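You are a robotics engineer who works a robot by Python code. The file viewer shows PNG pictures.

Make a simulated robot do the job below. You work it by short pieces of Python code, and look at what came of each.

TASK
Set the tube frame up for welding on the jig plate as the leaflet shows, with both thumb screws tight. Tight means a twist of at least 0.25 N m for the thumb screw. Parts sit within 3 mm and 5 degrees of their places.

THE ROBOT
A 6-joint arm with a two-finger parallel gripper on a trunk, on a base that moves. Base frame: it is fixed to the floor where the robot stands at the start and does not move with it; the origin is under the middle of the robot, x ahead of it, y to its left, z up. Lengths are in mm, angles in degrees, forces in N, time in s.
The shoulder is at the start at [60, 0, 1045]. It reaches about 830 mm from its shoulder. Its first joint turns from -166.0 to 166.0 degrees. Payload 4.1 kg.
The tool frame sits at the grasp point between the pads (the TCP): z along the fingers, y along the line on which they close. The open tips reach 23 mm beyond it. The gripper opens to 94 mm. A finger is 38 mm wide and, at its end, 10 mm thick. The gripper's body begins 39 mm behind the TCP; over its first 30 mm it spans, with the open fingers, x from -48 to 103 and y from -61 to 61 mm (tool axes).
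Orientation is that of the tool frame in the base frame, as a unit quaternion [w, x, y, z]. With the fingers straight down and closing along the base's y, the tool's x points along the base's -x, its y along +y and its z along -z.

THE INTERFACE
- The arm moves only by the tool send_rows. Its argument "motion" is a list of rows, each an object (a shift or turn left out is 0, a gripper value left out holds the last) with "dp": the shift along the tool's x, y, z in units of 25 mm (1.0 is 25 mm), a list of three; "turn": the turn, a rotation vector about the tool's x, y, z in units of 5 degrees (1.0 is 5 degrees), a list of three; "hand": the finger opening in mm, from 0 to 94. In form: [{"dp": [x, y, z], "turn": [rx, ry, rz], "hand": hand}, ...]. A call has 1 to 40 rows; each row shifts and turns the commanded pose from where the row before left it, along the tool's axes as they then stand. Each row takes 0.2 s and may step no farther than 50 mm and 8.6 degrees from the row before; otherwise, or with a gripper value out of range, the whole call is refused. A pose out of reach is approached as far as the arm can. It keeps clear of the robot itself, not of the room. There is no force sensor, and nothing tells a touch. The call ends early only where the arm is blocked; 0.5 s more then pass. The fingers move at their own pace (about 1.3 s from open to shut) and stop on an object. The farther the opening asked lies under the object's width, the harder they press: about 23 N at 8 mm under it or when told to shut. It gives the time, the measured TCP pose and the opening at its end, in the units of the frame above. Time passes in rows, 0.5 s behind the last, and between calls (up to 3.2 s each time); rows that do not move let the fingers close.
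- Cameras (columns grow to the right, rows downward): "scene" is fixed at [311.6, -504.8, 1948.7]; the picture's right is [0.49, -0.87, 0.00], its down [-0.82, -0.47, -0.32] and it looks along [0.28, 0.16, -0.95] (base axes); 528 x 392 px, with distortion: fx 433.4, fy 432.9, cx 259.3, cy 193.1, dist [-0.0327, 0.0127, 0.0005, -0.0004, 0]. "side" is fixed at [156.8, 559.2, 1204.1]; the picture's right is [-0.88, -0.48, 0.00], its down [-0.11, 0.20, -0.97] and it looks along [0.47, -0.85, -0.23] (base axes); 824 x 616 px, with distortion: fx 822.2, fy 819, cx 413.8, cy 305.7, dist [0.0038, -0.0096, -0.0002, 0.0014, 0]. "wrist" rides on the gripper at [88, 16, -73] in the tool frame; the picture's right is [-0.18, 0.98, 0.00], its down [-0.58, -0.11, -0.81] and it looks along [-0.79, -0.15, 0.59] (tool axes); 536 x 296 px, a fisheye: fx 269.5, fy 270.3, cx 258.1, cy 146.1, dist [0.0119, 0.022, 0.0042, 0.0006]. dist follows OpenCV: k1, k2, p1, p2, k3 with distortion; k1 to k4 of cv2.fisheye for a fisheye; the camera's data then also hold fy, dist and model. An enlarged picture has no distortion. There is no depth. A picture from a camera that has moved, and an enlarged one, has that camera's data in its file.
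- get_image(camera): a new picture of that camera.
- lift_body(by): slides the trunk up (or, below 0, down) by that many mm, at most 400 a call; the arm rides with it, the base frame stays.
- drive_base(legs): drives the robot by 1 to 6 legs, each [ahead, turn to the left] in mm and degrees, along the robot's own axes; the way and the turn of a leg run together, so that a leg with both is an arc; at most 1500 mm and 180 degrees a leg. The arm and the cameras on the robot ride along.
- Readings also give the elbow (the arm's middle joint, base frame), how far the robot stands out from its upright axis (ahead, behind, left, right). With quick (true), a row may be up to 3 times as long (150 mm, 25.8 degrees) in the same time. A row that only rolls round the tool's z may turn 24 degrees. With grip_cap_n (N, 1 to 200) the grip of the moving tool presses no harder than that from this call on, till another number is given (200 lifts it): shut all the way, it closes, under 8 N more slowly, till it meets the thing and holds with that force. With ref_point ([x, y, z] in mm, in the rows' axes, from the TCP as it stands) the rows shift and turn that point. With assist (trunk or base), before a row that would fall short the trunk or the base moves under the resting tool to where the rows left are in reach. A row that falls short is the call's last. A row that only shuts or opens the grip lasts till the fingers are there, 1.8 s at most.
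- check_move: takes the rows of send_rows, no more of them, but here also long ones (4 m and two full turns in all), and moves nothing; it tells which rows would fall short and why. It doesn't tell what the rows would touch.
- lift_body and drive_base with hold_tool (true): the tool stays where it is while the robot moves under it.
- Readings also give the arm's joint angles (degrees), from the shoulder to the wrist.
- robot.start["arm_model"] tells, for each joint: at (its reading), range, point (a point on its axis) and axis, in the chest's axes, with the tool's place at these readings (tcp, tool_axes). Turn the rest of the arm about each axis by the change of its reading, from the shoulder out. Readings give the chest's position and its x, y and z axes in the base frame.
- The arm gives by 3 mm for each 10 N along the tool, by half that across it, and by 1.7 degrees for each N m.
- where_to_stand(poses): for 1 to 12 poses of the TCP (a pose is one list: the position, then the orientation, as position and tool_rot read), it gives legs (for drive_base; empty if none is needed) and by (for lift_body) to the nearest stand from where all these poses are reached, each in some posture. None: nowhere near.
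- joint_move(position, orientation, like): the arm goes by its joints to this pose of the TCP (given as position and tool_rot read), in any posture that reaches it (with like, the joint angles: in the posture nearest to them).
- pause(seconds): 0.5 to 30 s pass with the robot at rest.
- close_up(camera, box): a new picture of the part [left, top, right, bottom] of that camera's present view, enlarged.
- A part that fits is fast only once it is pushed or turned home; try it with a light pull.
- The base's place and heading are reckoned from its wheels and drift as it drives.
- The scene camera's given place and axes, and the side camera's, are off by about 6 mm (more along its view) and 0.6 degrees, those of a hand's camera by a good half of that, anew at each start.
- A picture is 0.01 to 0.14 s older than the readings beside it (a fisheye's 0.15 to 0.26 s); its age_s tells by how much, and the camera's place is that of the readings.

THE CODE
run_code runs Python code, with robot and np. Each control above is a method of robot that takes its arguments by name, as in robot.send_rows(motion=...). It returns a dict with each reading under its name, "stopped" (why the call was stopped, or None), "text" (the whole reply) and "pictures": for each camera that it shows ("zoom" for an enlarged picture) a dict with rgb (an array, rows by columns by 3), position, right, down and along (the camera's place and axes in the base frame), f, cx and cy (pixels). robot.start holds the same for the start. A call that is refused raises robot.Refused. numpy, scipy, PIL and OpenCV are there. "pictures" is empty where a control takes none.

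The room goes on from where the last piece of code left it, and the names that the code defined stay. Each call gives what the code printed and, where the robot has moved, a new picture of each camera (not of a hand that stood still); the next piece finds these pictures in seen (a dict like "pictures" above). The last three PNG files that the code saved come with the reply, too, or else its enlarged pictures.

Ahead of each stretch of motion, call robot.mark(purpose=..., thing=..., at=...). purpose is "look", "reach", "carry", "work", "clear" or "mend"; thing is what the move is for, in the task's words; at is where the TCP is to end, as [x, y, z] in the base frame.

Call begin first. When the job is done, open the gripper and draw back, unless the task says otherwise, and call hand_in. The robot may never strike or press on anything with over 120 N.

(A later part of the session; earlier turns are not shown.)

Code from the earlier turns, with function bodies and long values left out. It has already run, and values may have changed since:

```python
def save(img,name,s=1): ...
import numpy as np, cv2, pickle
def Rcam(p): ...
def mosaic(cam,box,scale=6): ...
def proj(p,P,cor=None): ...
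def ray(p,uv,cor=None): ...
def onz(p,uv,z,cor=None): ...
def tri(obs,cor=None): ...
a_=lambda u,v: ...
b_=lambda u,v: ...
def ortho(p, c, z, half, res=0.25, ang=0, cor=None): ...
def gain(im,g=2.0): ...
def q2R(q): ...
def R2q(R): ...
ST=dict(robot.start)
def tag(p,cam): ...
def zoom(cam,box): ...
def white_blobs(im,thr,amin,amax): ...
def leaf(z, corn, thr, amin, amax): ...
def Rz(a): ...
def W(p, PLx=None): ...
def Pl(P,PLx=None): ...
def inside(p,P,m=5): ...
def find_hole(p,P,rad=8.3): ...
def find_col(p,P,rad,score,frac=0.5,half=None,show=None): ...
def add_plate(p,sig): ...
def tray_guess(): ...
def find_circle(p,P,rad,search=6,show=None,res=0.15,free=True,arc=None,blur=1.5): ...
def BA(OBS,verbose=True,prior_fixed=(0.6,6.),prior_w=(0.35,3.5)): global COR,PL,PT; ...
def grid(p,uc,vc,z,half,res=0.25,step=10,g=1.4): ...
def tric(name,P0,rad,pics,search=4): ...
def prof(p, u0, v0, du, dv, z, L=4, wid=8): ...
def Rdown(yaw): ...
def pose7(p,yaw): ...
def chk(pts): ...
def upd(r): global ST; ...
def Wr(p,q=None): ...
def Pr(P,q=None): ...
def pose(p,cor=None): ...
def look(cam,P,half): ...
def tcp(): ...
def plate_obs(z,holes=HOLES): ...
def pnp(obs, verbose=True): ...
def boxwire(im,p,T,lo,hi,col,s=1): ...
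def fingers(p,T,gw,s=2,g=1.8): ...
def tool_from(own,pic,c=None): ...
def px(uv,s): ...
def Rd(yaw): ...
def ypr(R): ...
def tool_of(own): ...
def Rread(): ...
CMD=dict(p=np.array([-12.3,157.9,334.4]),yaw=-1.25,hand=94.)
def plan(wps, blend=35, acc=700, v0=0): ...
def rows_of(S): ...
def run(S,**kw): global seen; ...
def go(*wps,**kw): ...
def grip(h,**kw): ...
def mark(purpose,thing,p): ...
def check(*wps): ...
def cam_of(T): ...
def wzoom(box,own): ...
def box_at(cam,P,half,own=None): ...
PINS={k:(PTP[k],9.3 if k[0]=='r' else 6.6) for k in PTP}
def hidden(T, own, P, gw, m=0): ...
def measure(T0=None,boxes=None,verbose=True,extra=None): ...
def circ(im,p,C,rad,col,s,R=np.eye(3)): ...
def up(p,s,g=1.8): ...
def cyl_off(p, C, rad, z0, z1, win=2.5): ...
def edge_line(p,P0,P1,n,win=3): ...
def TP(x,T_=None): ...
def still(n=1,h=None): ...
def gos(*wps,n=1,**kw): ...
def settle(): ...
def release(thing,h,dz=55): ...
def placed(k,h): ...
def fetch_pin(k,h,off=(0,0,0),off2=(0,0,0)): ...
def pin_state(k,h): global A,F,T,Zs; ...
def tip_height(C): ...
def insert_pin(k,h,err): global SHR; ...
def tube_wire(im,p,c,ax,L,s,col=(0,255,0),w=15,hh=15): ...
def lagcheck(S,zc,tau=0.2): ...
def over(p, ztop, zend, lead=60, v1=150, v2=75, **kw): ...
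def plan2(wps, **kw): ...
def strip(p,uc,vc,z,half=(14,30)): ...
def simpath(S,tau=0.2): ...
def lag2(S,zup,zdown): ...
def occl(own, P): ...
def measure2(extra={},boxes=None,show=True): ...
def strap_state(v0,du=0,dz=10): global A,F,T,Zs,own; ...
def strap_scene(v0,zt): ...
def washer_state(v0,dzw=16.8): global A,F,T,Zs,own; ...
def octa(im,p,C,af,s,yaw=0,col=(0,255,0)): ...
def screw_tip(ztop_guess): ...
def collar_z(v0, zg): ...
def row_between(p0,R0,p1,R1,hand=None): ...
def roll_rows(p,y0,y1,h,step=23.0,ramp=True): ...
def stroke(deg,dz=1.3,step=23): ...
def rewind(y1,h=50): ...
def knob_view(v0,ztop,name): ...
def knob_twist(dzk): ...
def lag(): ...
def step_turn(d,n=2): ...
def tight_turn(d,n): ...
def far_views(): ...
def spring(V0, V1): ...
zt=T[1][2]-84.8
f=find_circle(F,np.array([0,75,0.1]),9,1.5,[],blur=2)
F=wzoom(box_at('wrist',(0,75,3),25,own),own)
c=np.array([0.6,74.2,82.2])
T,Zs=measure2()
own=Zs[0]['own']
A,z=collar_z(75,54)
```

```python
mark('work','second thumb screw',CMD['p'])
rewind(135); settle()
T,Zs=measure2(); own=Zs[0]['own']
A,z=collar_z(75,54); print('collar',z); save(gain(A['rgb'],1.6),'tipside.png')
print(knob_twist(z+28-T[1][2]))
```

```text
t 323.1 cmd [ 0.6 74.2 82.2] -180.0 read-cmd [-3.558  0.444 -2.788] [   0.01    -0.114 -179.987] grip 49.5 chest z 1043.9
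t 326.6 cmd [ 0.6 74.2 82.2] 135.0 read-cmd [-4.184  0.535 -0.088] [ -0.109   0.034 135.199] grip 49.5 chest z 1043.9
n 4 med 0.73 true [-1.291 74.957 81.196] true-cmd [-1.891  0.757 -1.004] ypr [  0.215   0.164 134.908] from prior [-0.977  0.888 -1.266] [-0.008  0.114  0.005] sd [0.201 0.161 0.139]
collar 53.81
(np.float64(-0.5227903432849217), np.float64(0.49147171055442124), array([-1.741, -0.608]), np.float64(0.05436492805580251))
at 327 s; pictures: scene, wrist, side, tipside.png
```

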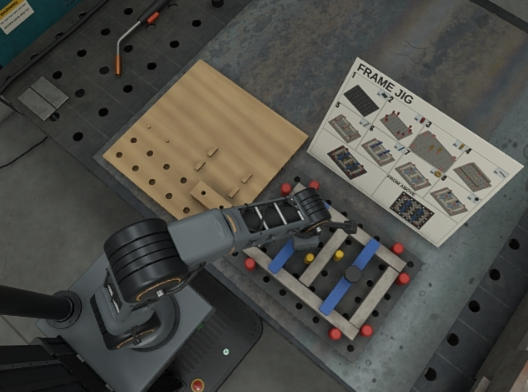

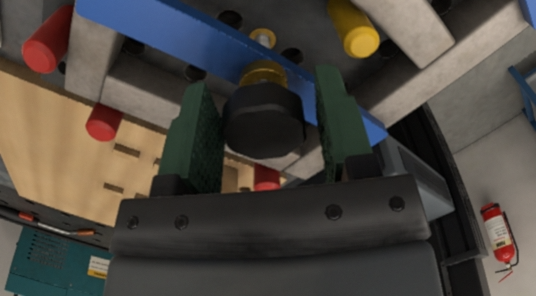

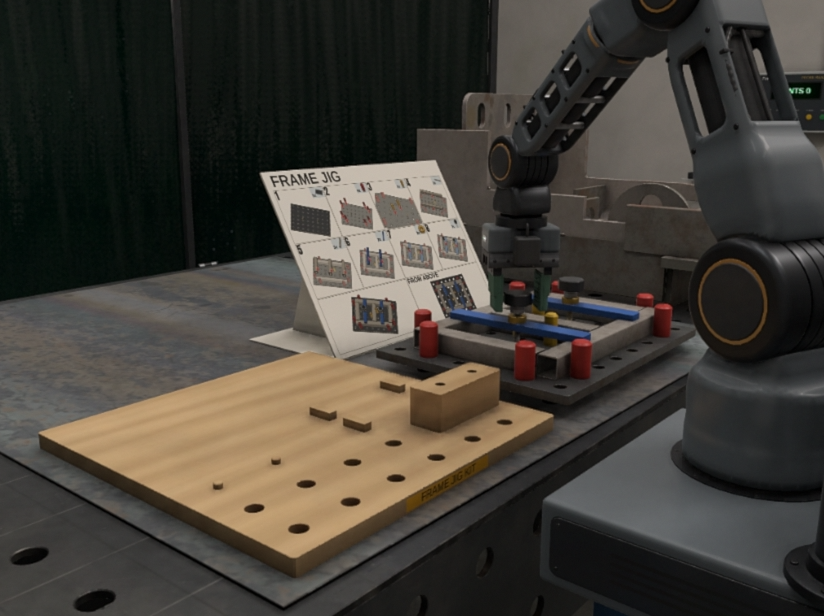

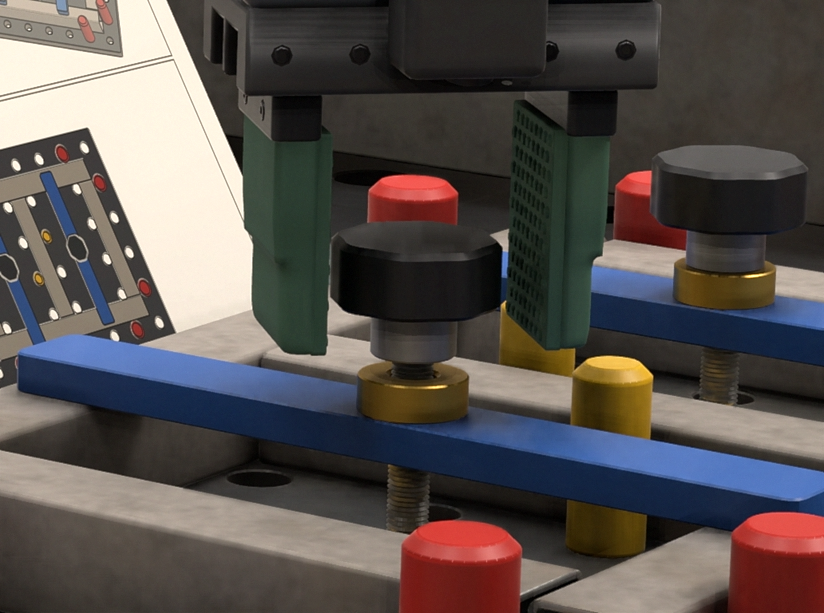

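```python
mark('work','second thumb screw',(1.1,74.2,78.3))
run([[1.1,74.2,82.2,135,44],[1.1,74.2,82.2,135,28]])
c=CMD['p']-[0,0,1.3]; run([[c[0],c[1],c[2],129,28]]+roll_rows(c,129,-180,28)); print(lag())
rewind(135)
A,z=collar_z(75,52.5); print('collar',z)
assert abs(z-52.5)<0.5
stroke(315); print(lag()); rewind(135)
A,z=collar_z(75,51.2); print('collar',z)
assert abs(z-51.2)<0.5
stroke(315); print(lag()); rewind(135); settle()
T,Zs=measure2(); own=Zs[0]['own']
A,z=collar_z(75,50.0); print('collar',z); save(gain(A['rgb'],1.6),'tipside.png')
print(knob_twist(z+28-T[1][2]))
```

```text
t 328.2 cmd [ 1.1 74.2 82.2] 135.0 read-cmd [-3.717  0.811 -1.188] [  0.      0.    134.943] grip 37.4 chest z 1043.9
t 331.9 cmd [ 1.1 74.2 80.9] -180.0 read-cmd [-3.082  1.23  -0.688] [  -0.114   -0.01  -179.759] grip 37.6 chest z 1043.9
0.24082971305580259
t 332.6 cmd [ 1.1 74.2 80.9] -180.0 read-cmd [-3.099  1.328 -0.788] [  -0.114   -0.01  -179.873] grip 49.7 chest z 1043.9
t 336.1 cmd [ 1.1 74.2 80.9] 135.0 read-cmd [-2.822  1.48  -0.688] [  0.068   0.219 135.199] grip 49.7 chest z 1043.9
collar 52.82
t 336.8 cmd [ 1.1 74.2 80.9] 135.0 read-cmd [-2.823  0.362 -1.588] [  0.068   0.219 135.044] grip 38.6 chest z 1043.9
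t 340.4 cmd [ 1.1 74.2 79.6] -180.0 read-cmd [-2.215  0.37  -2.088] [ -0.01    0.114 179.898] grip 38.6 chest z 1044.0
-0.10162158350794925
t 341.2 cmd [ 1.1 74.2 79.6] -180.0 read-cmd [-3.628  0.318 -0.188] [  -0.01     0.114 -179.987] grip 49.7 chest z 1043.9
t 344.6 cmd [ 1.1 74.2 79.6] 135.0 read-cmd [-2.948  1.051 -2.488] [  0.143   0.076 135.301] grip 49.7 chest z 1043.9
collar 51.550000000000004
t 345.4 cmd [ 1.1 74.2 79.6] 135.0 read-cmd [-3.028  0.935 -2.688] [  0.034   0.109 135.301] grip 37.7 chest z 1043.9
t 349.6 cmd [ 1.1 74.2 78.3] -180.0 read-cmd [-3.565  0.533 -1.488] [  -0.021    0.228 -179.759] grip 37.7 chest z 1043.9
0.24082971305580259
t 351.2 cmd [ 1.1 74.2 78.3] -180.0 read-cmd [-3.002  0.228 -1.088] [  -0.021    0.228 -179.873] grip 49.8 chest z 1043.9
t 354.7 cmd [ 1.1 74.2 78.3] 135.0 read-cmd [-3.583  0.631 -1.388] [ -0.118   0.396 135.455] grip 49.8 chest z 1043.9
n 4 med 0.45 true [-0.264 75.519 77.168] true-cmd [-1.364  1.319 -1.132] ypr [  0.166   0.343 135.142] from prior [-1.033  1.255 -0.195] [-0.015  0.039  0.085] sd [0.18  0.148 0.127]
collar 50.23
(np.float64(0.22579667456332814), np.float64(0.48572155731043737), array([-1.898,  0.526]), np.float64(0.044977887016234064))
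at 355 s; pictures: scene, wrist, side, tipside.png
```

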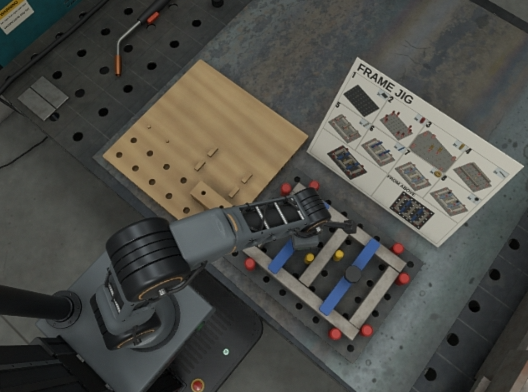

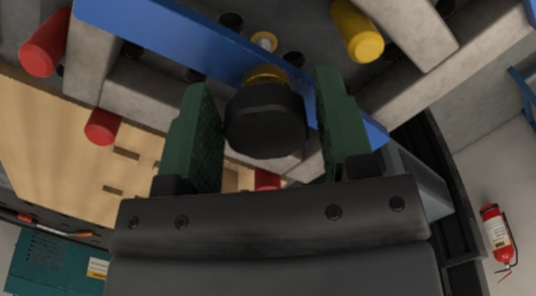

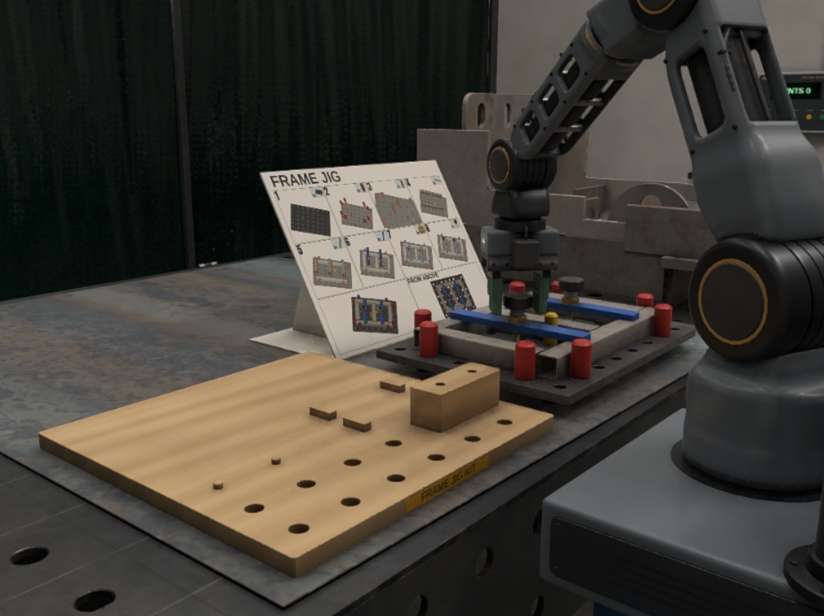

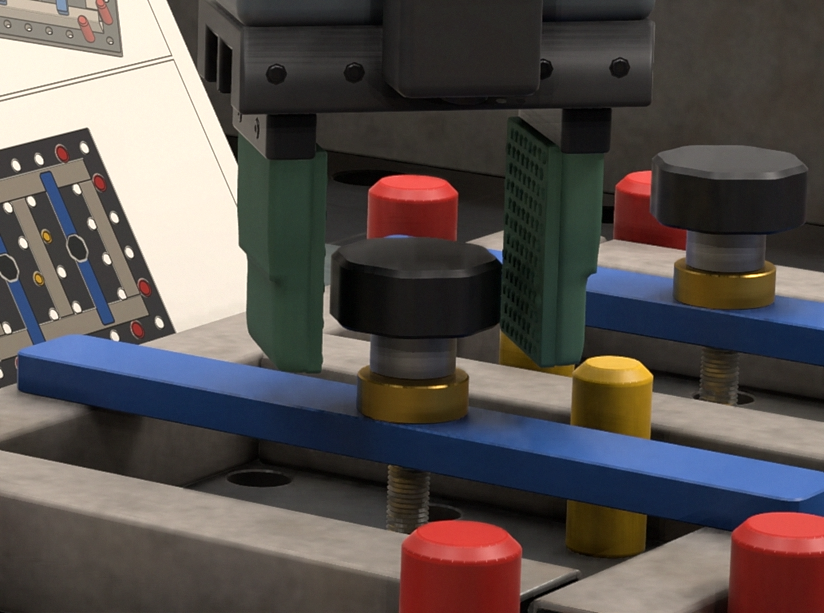

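```python
mark('work','second thumb screw',(1.2,74.0,77.4))
grip(0); c=np.array([1.2,74.0,77.4])
run([[c[0],c[1],c[2],129,0]]+roll_rows(c,129,-95,0)); settle()
print('lag',lag(),knob_twist(1.0),ST['joint angles'])
A,z=collar_z(75,49.3); print('collar',z); save(gain(A['rgb'],1.6),'tipside.png')
```

```text
t 356.2 cmd [ 1.1 74.2 78.3] 135.0 read-cmd [-3.762  0.498 -1.488] [ -0.041   0.253 135.097] grip 38.6 chest z 1043.9
t 359.0 cmd [ 1.2 74.  77.4] -95.0 read-cmd [-4.106 -0.769 -1.188] [ -0.009   0.162 -93.904] grip 38.7 chest z 1043.9
lag 0.844296280886681 (np.float64(-20.13512637457114), np.float64(0.45183372551365386), array([-3.522,  0.273]), np.float64(0.089532638048615)) [22.6, 17.7, 0.0, 112.9, -0.1, 49.5, 70.5]
collar 49.44
at 360 s; pictures: scene, wrist, side, tipside.png
```

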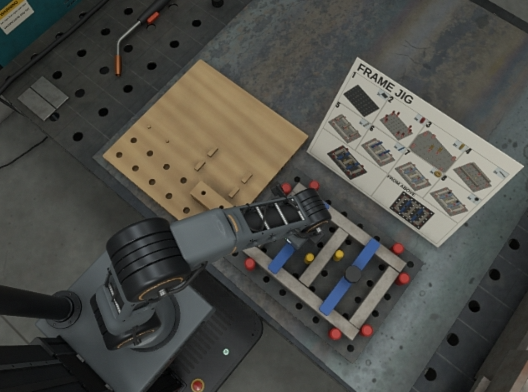

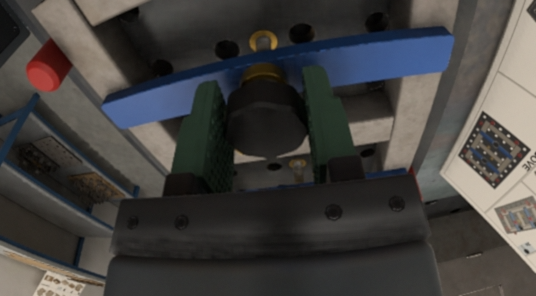

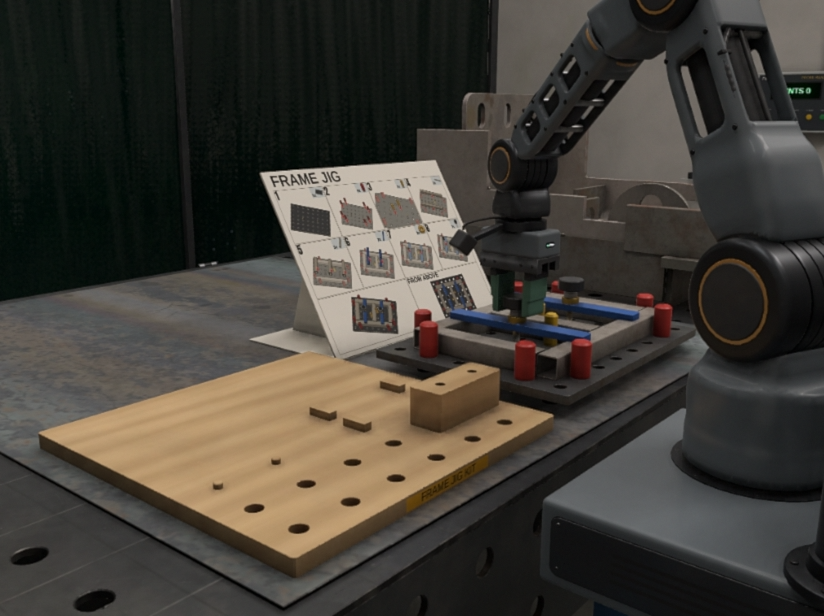

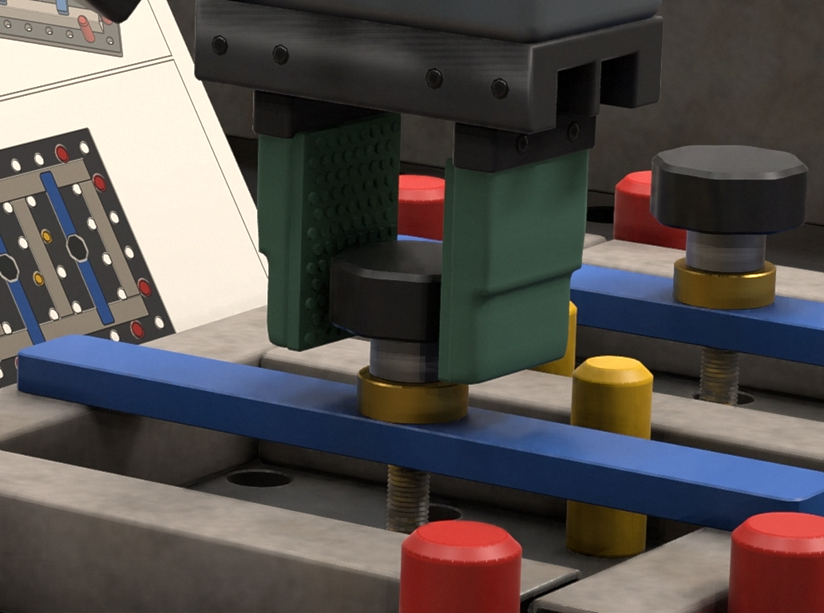

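```python
mark('work','second thumb screw',CMD['p'])
print('knob angle mod 45 before',(CMD['yaw']+lag()+knob_twist(-0.8)[0])%45)
tight_turn(19,4)
```

```text
knob angle mod 45 before 18.057768234817686
yaw -114.0 lag 0.17 0.17 twist -3.55 (np.float64(0.5040742609305447), array([ 0.643, -0.021])) knob angle mod 45 17.62 grip 38.2 j 22.5 0.0 90.2 pos [ 1.244 75.569 76.862]
at 361 s; pictures: scene, wrist, side, 723_zoom.png, 726_zoom.png
```

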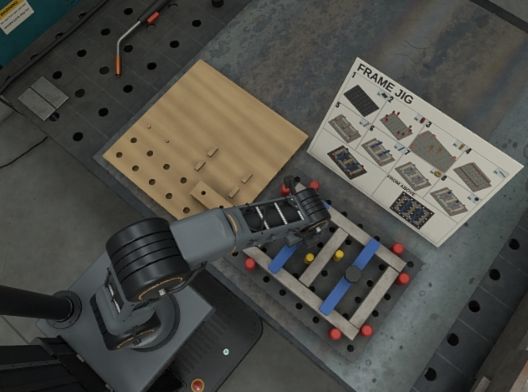

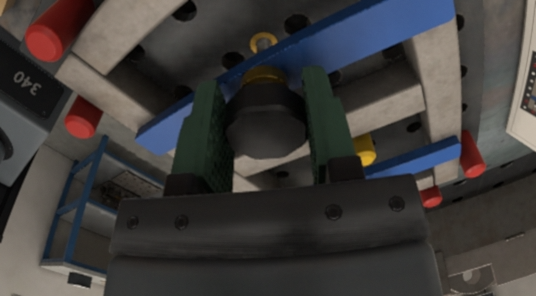

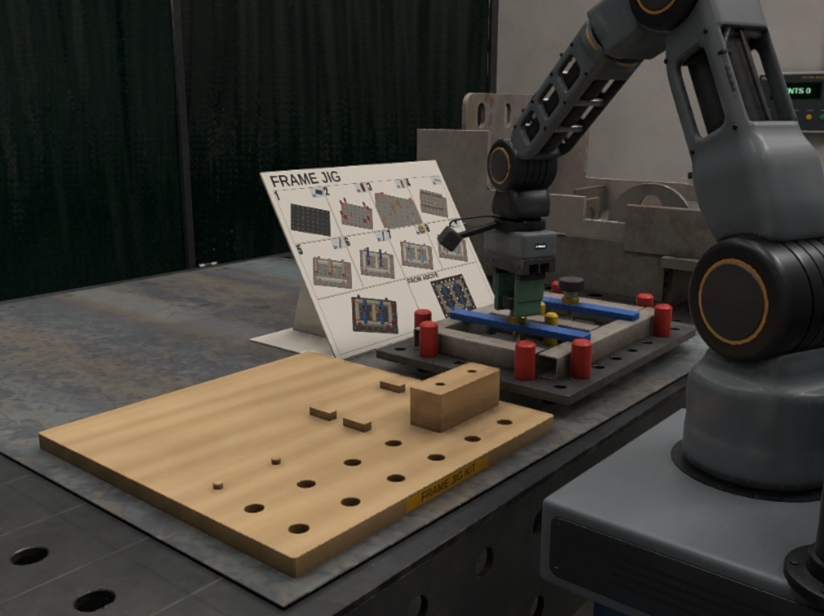

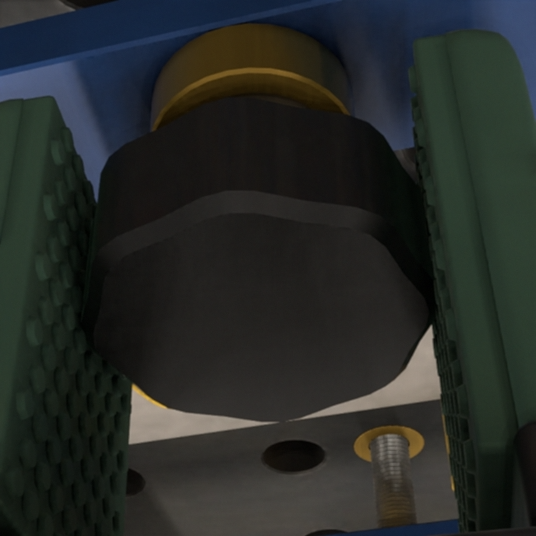

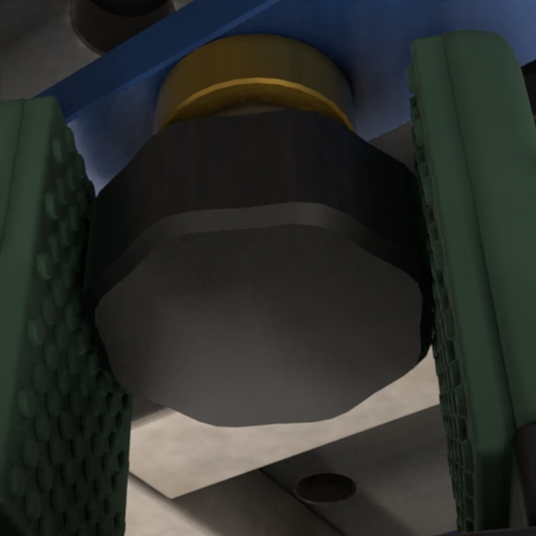

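```python
tight_turn(5,3)
```

```text
yaw -119.0 lag 0.92 0.82 twist 0.6 (np.float64(0.5015782037585503), array([ 0.249, -0.007])) knob angle mod 45 17.42 grip 37.5 j 22.5 0.0 94.6 pos [ 1.002 75.22  76.862]
at 362 s; pictures: scene, wrist, side, 730_zoom.png
```

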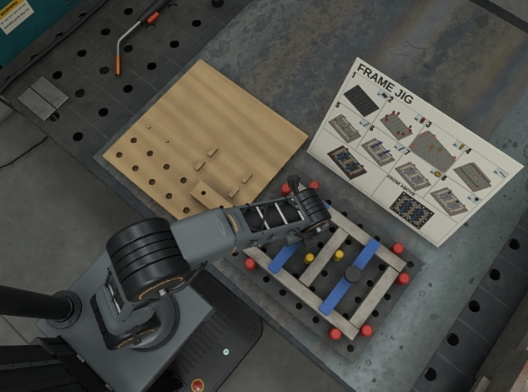

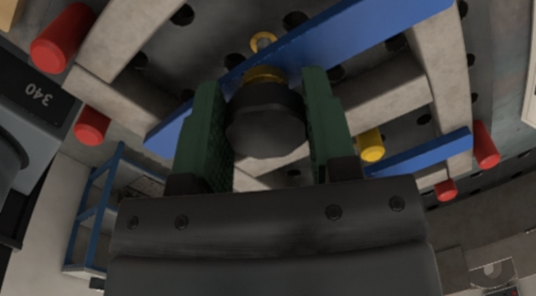

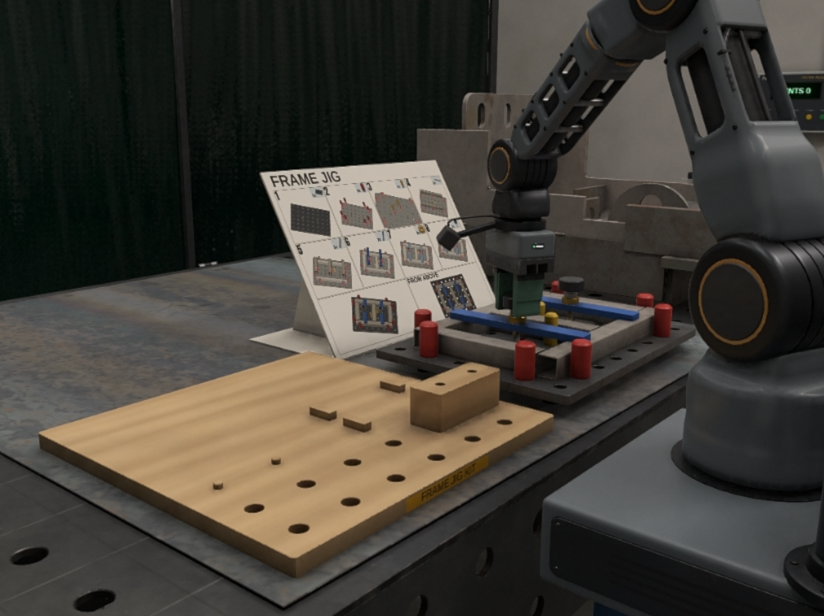

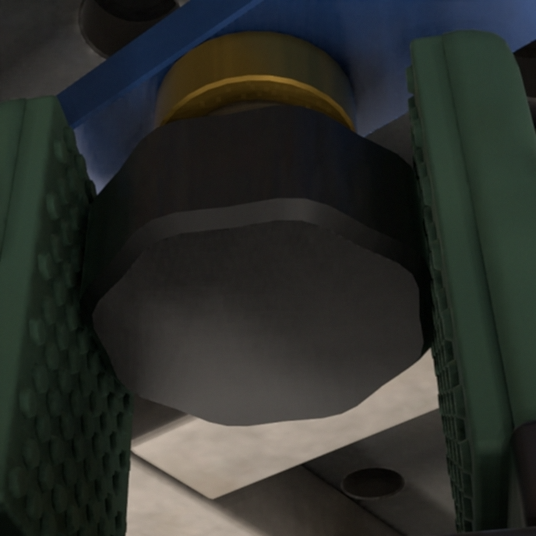

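```python
tight_turn(2.5,2)
V0=far_views(); j0=ST['joint angles'][6]; l0=lag()
save(np.hstack([cv2.resize(v['rgb'],(400,500)) for v in V0]),'far.png')
```

```text
yaw -121.5 lag 1.27 1.27 twist 2.29 (np.float64(0.4811714557298895), array([-0.179, -0.041])) knob angle mod 45 17.06 grip 37.6 j 22.6 0.0 96.7 pos [ 0.304 74.586 77.162]
at 364 s; pictures: scene, wrist, side, far.png
```

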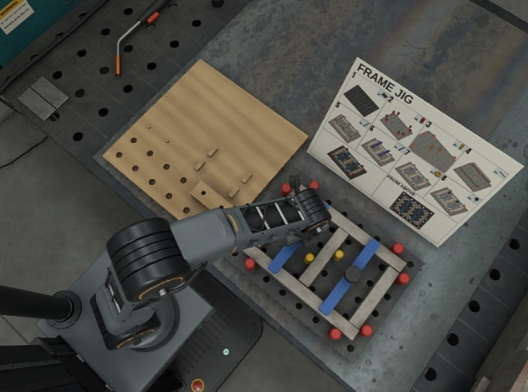

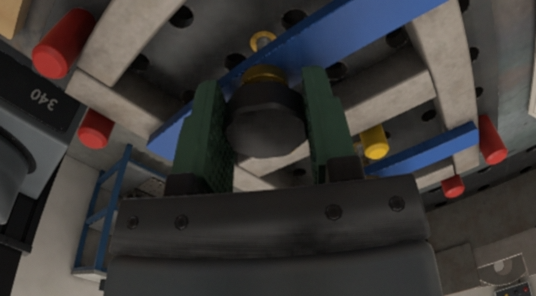

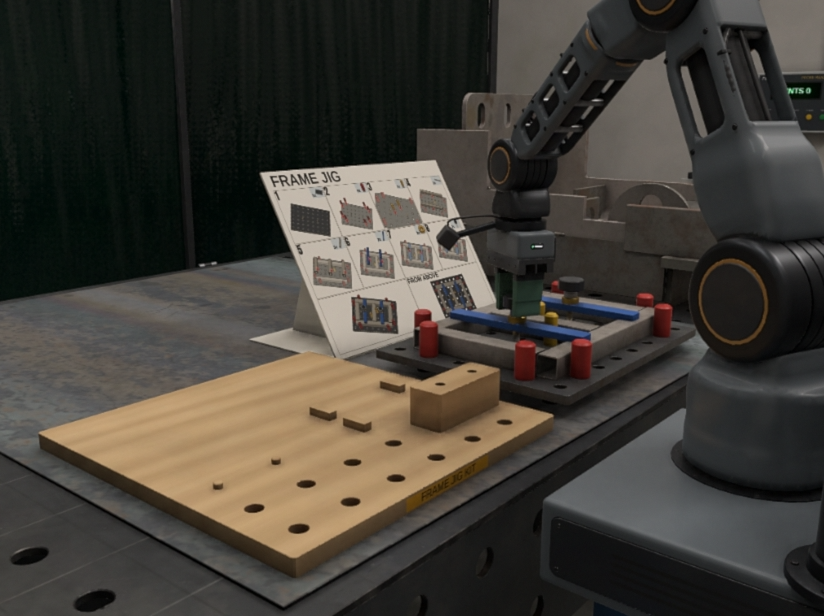

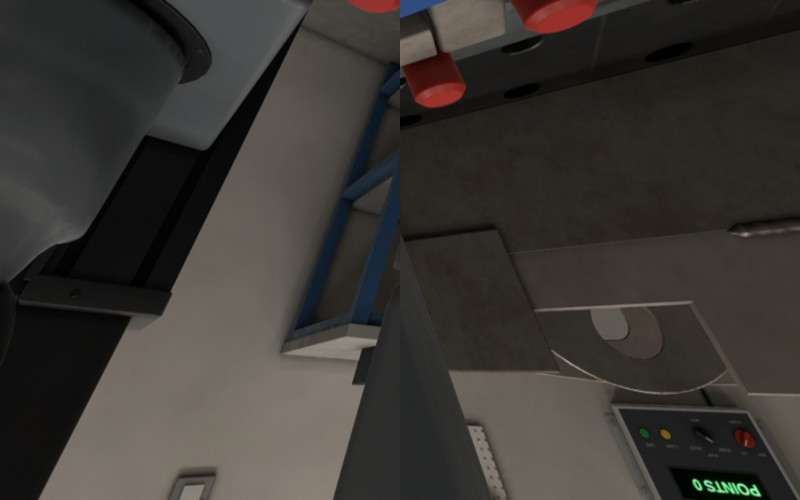

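```python
release('second thumb screw',54,dz=0); settle()
V1=far_views(); s_=spring(V0,V1); print('torque',-s_/1.7,'lag',l0,lag(),'J7',j0,ST['joint angles'][6])
tw=knob_twist(-0.8); print('knob angle mod 45',(CMD['yaw']+lag()+tw[0])%45)
A,z=collar_z(75,49.3); print('collar',z); save(gain(A['rgb'],1.6),'tipside.png')
c=CMD['p']
print(check(((c[0],c[1],150),CMD['yaw']),((-90,260,230),CMD['yaw']),((-100,330,250),CMD['yaw'])))
```

```text
t 364.3 cmd [ 1.2 74.  77.4] -121.5 read-cmd [-3.39  -0.233 -2.088] [   0.095    0.065 -121.361] grip 54.1 chest z 1043.9
spring-back [ 0.002 -0.014 -1.067] n 83 med 0.4137290718623232
torque 0.6279402116063881 lag 1.2672698612909699 0.13868001669032992 J7 96.7 97.7
knob angle mod 45 17.12118287397402
collar 47.339999999999996
every row is in reach
at 365 s; pictures: scene, wrist, side, tipside.png
```

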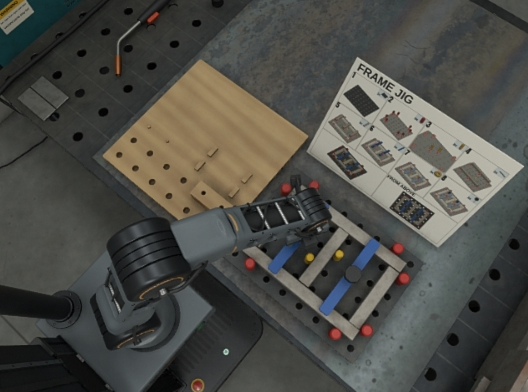

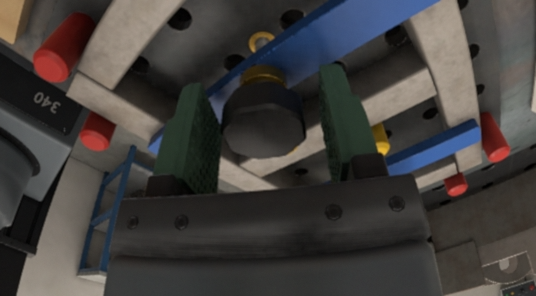

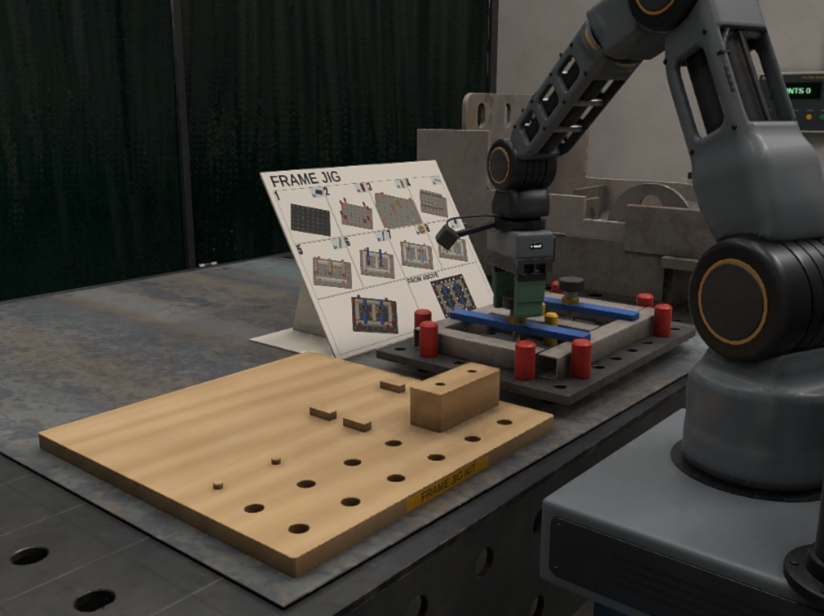

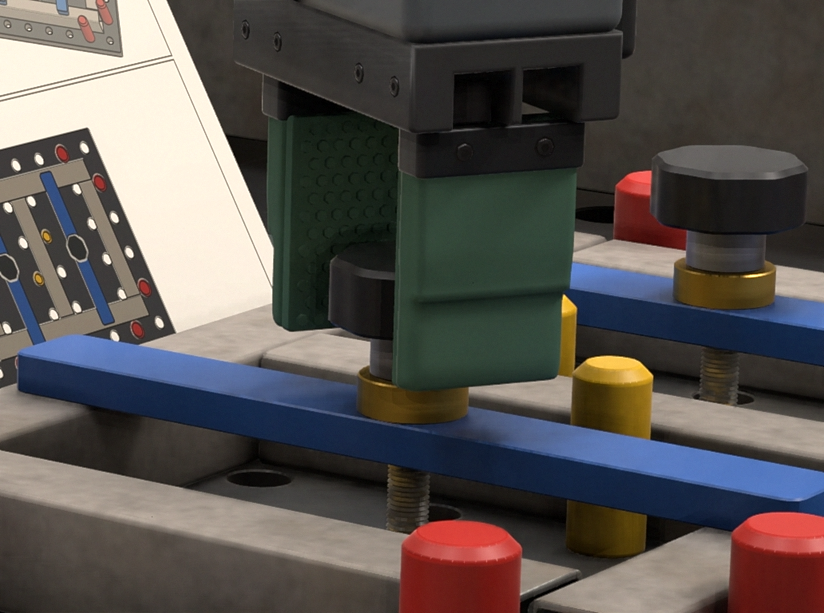

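```python
c=CMD['p'].copy(); end=(-60,310,230)
mark('clear','second thumb screw',end)
S=plan([dict(p=(c[0],c[1],112),v=120,b=4),dict(p=(c[0],c[1],165),hand=70,b=40),dict(p=end,hand=90)])
lag2(S,104,500); r=run(S); settle()
P_=look('scene',(0,0,30),260)
save(grid(P_,0,0,30,(200,260),0.5,50,1.4),'final_top.png')
B=look('side',(0,0,30),230); save(gain(B['rgb'],1.5),'final_side.png')
L=robot.close_up(camera='scene',box=[300,50,528,250])['pictures']['zoom']; save(cv2.resize(L['rgb'],None,fx=2,fy=2,interpolation=cv2.INTER_CUBIC),'leaf.png')
```

```text
rows 9 drift on the way up [-0.031  0.118  0.   ] on the way down [0. 0. 0.]
t 367.6 cmd [-60. 310. 230.] -121.5 read-cmd [-4.013  1.162 -1.088] [   0.413    0.005 -121.466] grip 90.1 chest z 1043.9
at 368 s; pictures: scene, wrist, side, final_top.png, final_side.png, leaf.png
```

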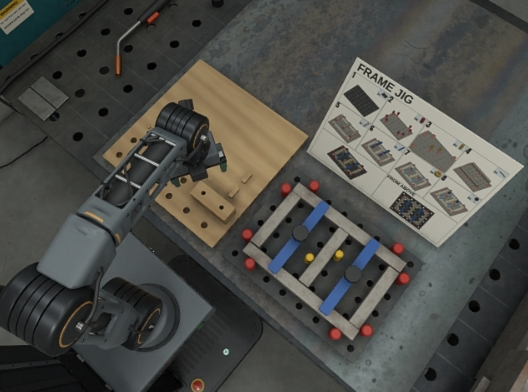

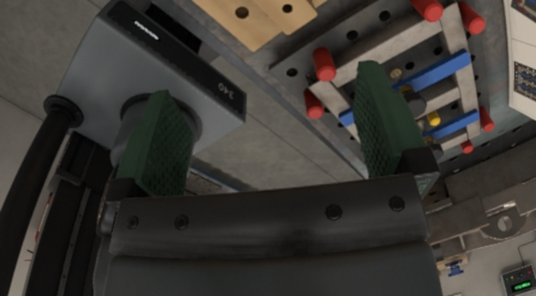

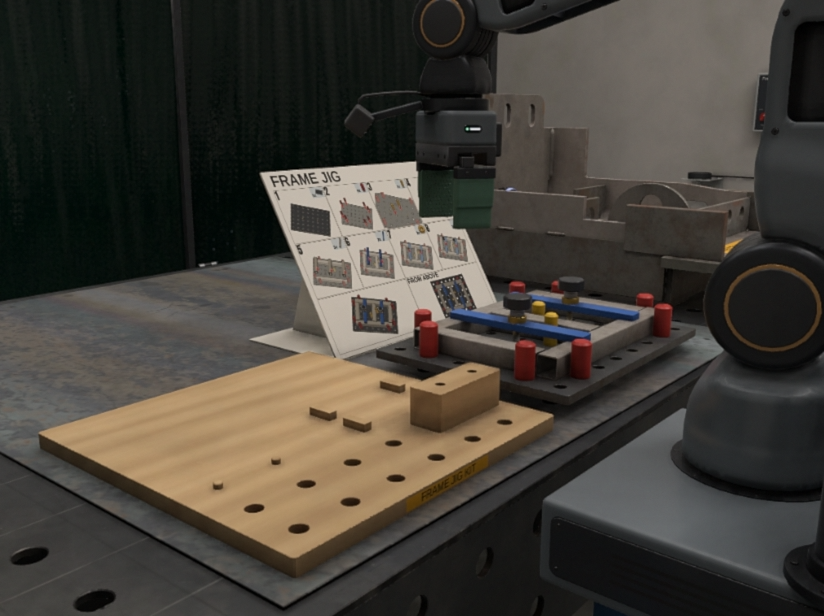

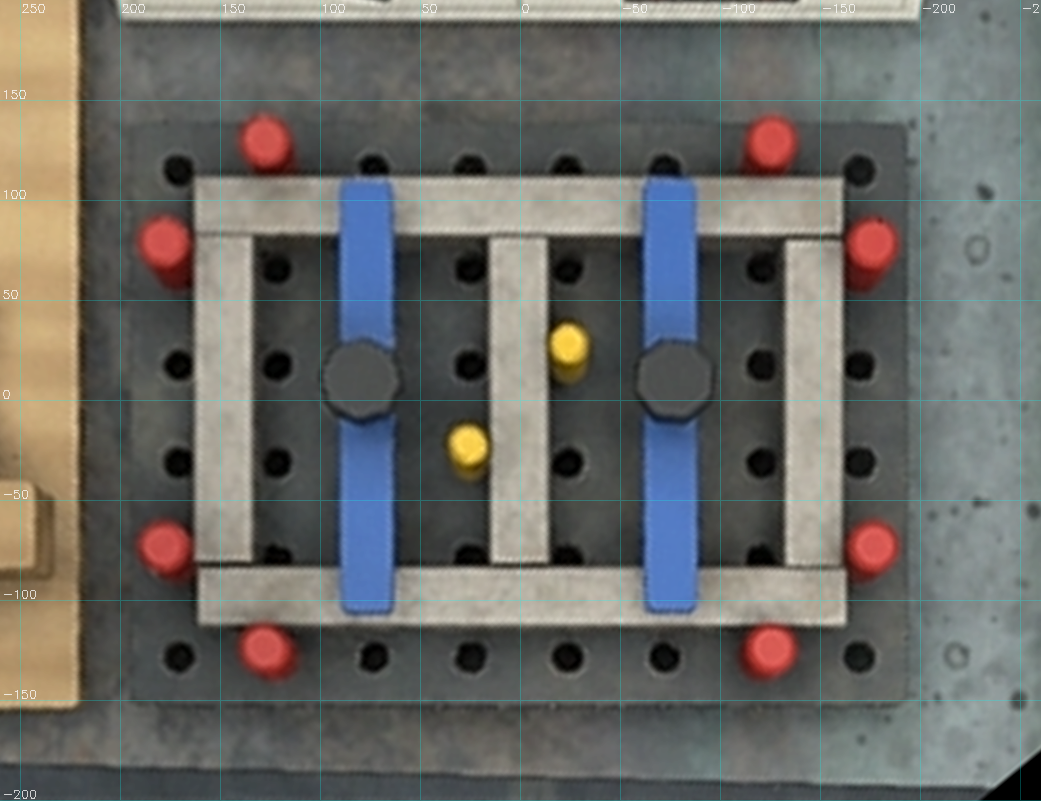

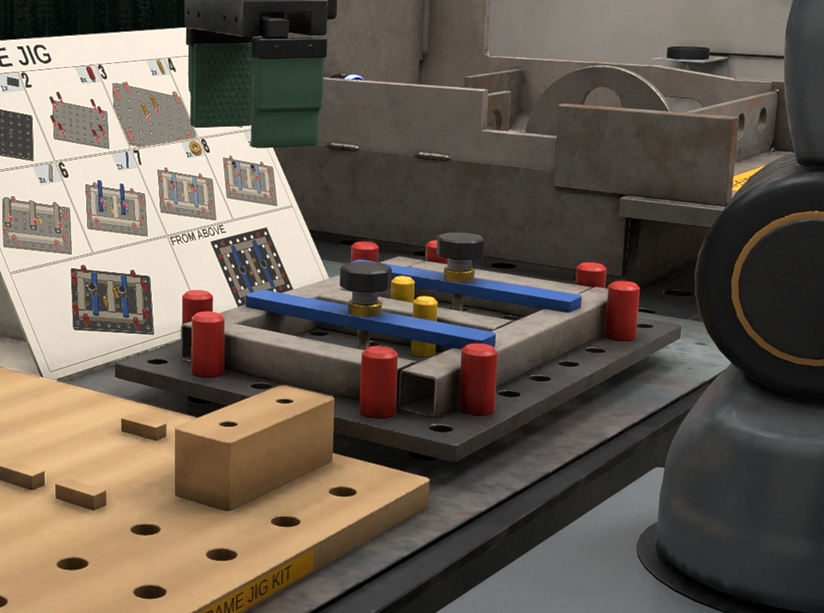

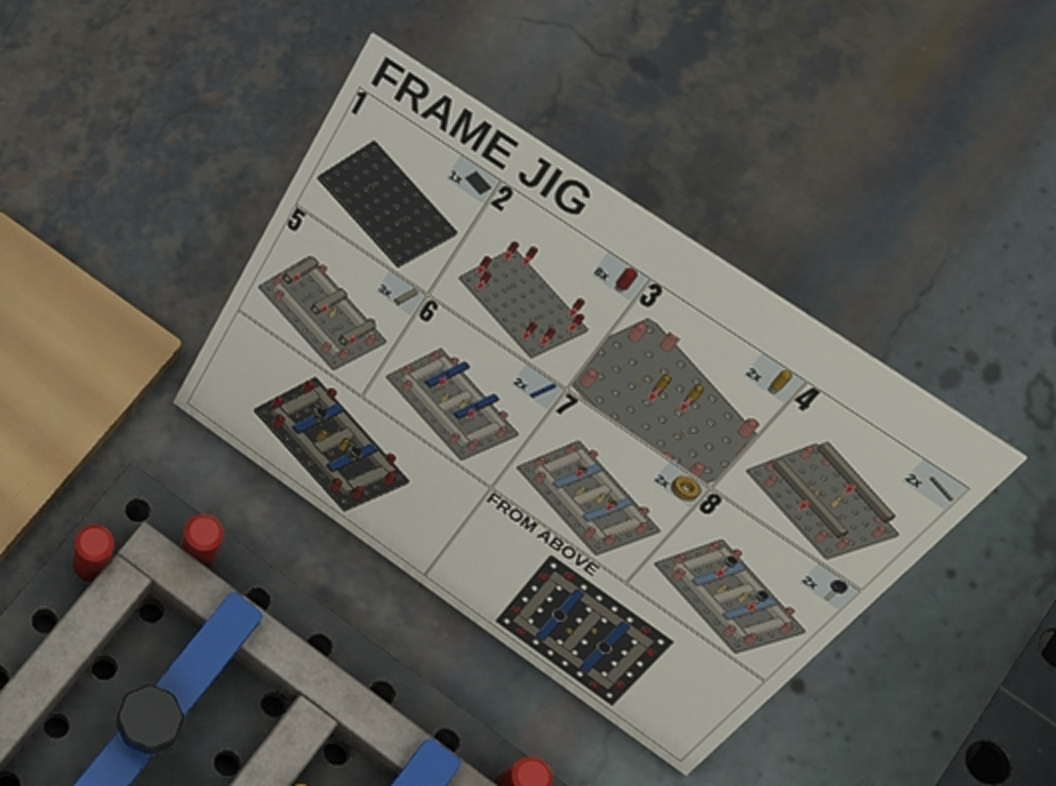

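```python
for v0 in (75,-75):
    A,z=collar_z(v0,49.2); print('collar',v0,round(z,2))
print({k:np.round(v[0],1).tolist() for k,v in PINS.items()})
tiles=[]
for k,(C,rad) in PINS.items():
    A=look('side',C-[0,0,10],69); im=np.ascontiguousarray(gain(A['rgb'],1.6))
    th=np.linspace(0,2*np.pi,50); Pp=C+rad*np.stack([np.cos(th),np.sin(th),0*th],-1)
    s=3; uv0=proj(A,C); x0,y0=int(uv0[0])-70,int(uv0[1])-40
    crop=cv2.resize(np.ascontiguousarray(im[max(y0,0):y0+110,max(x0,0):x0+140]),(280,220),interpolation=cv2.INTER_CUBIC)
    uv=(proj(A,Pp)-[x0,y0]+0.5)*2-0.5; cv2.polylines(crop,[(uv*16).astype(np.int32)],True,(0,255,0),1,cv2.LINE_AA,4); tiles.append(crop)
save(np.vstack([np.hstack(tiles[:5]),np.hstack(tiles[5:10])]),'pins.png')
# straps: edge lines from above
for v0 in (75,-75):
    out=[]
    for u0 in (-60,60):
        S_=look('scene',(u0,v0,40),50)
        e=[edge_line(S_,np.array([u0-12,v0+sg*12.5,39.5]),np.array([u0+12,v0+sg*12.5,39.5]),(0,1,0),3) for sg in (1,-1)]
        out.append(np.mean(e))
    print('strap',v0,'offsets',np.round(out,2),'angle',round(float(np.degrees((out[1]-out[0])/120)),2))
L=robot.close_up(camera='side',box=[395,255,505,335])['pictures']['zoom']; save(gain(L['rgb'],1.3),'leaf2.png')
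A=look('side',(0,0,45),95); save(gain(A['rgb'],1.6),'screws.png')
```

```text
collar 75 48.35
collar -75 48.53
{'r5': [-75.0, 175.0, 46.1], 'r4': [-125.0, -125.0, 46.1], 'r3': [-75.0, -175.0, 46.1], 'r2': [75.0, -175.0, 46.1], 'r1': [125.0, -125.0, 46.1], 'r0': [125.0, 125.0, 46.1], 'r7': [75.0, 175.0, 46.1], 'r6': [-125.0, 125.0, 46.1], 'y1': [25.0, -25.0, 46.1], 'y0': [-25.0, 25.0, 46.1]}
strap 75 offsets [0.3  0.42] angle 0.06
strap -75 offsets [-0.5  -0.24] angle 0.12
at 368 s; pictures: pins.png, leaf2.png, screws.png
```

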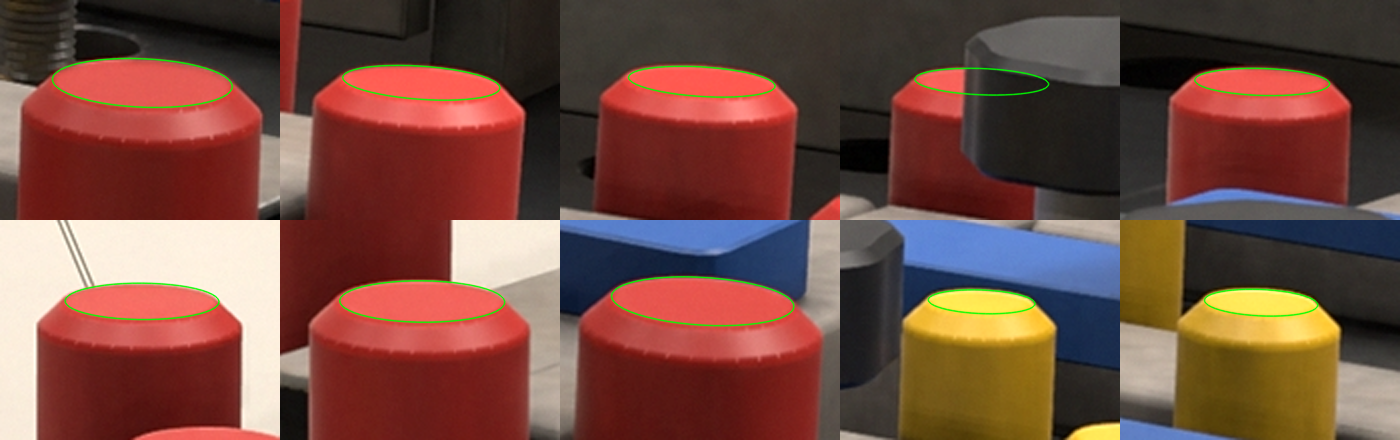

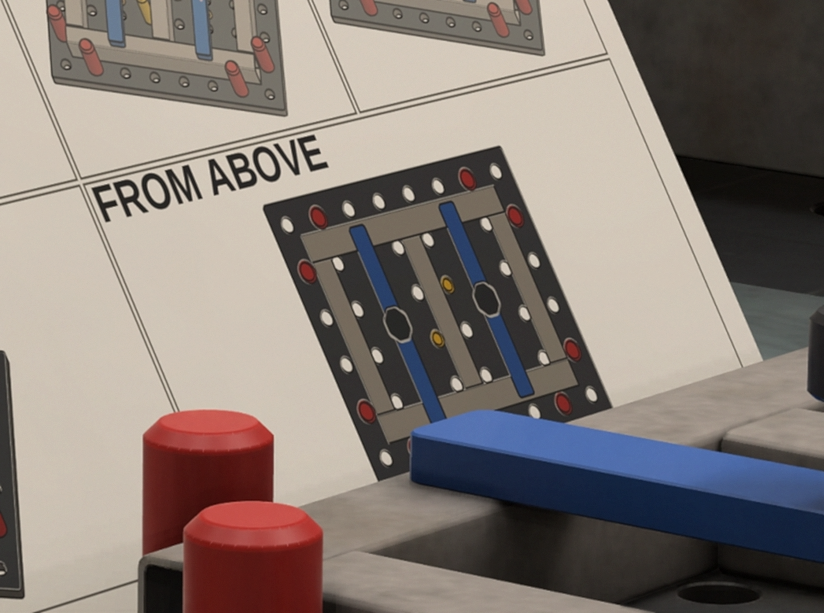

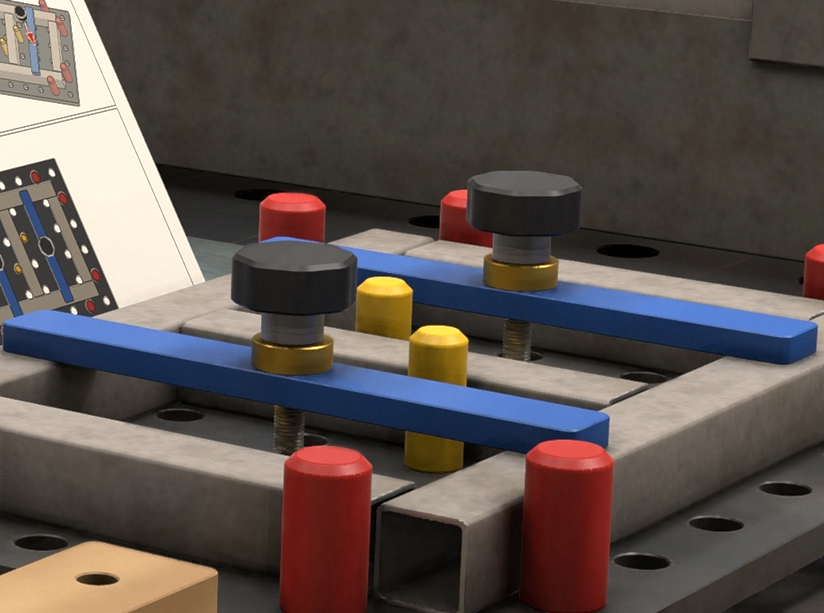

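Request:
hand_in()

```text
Handed in.
```

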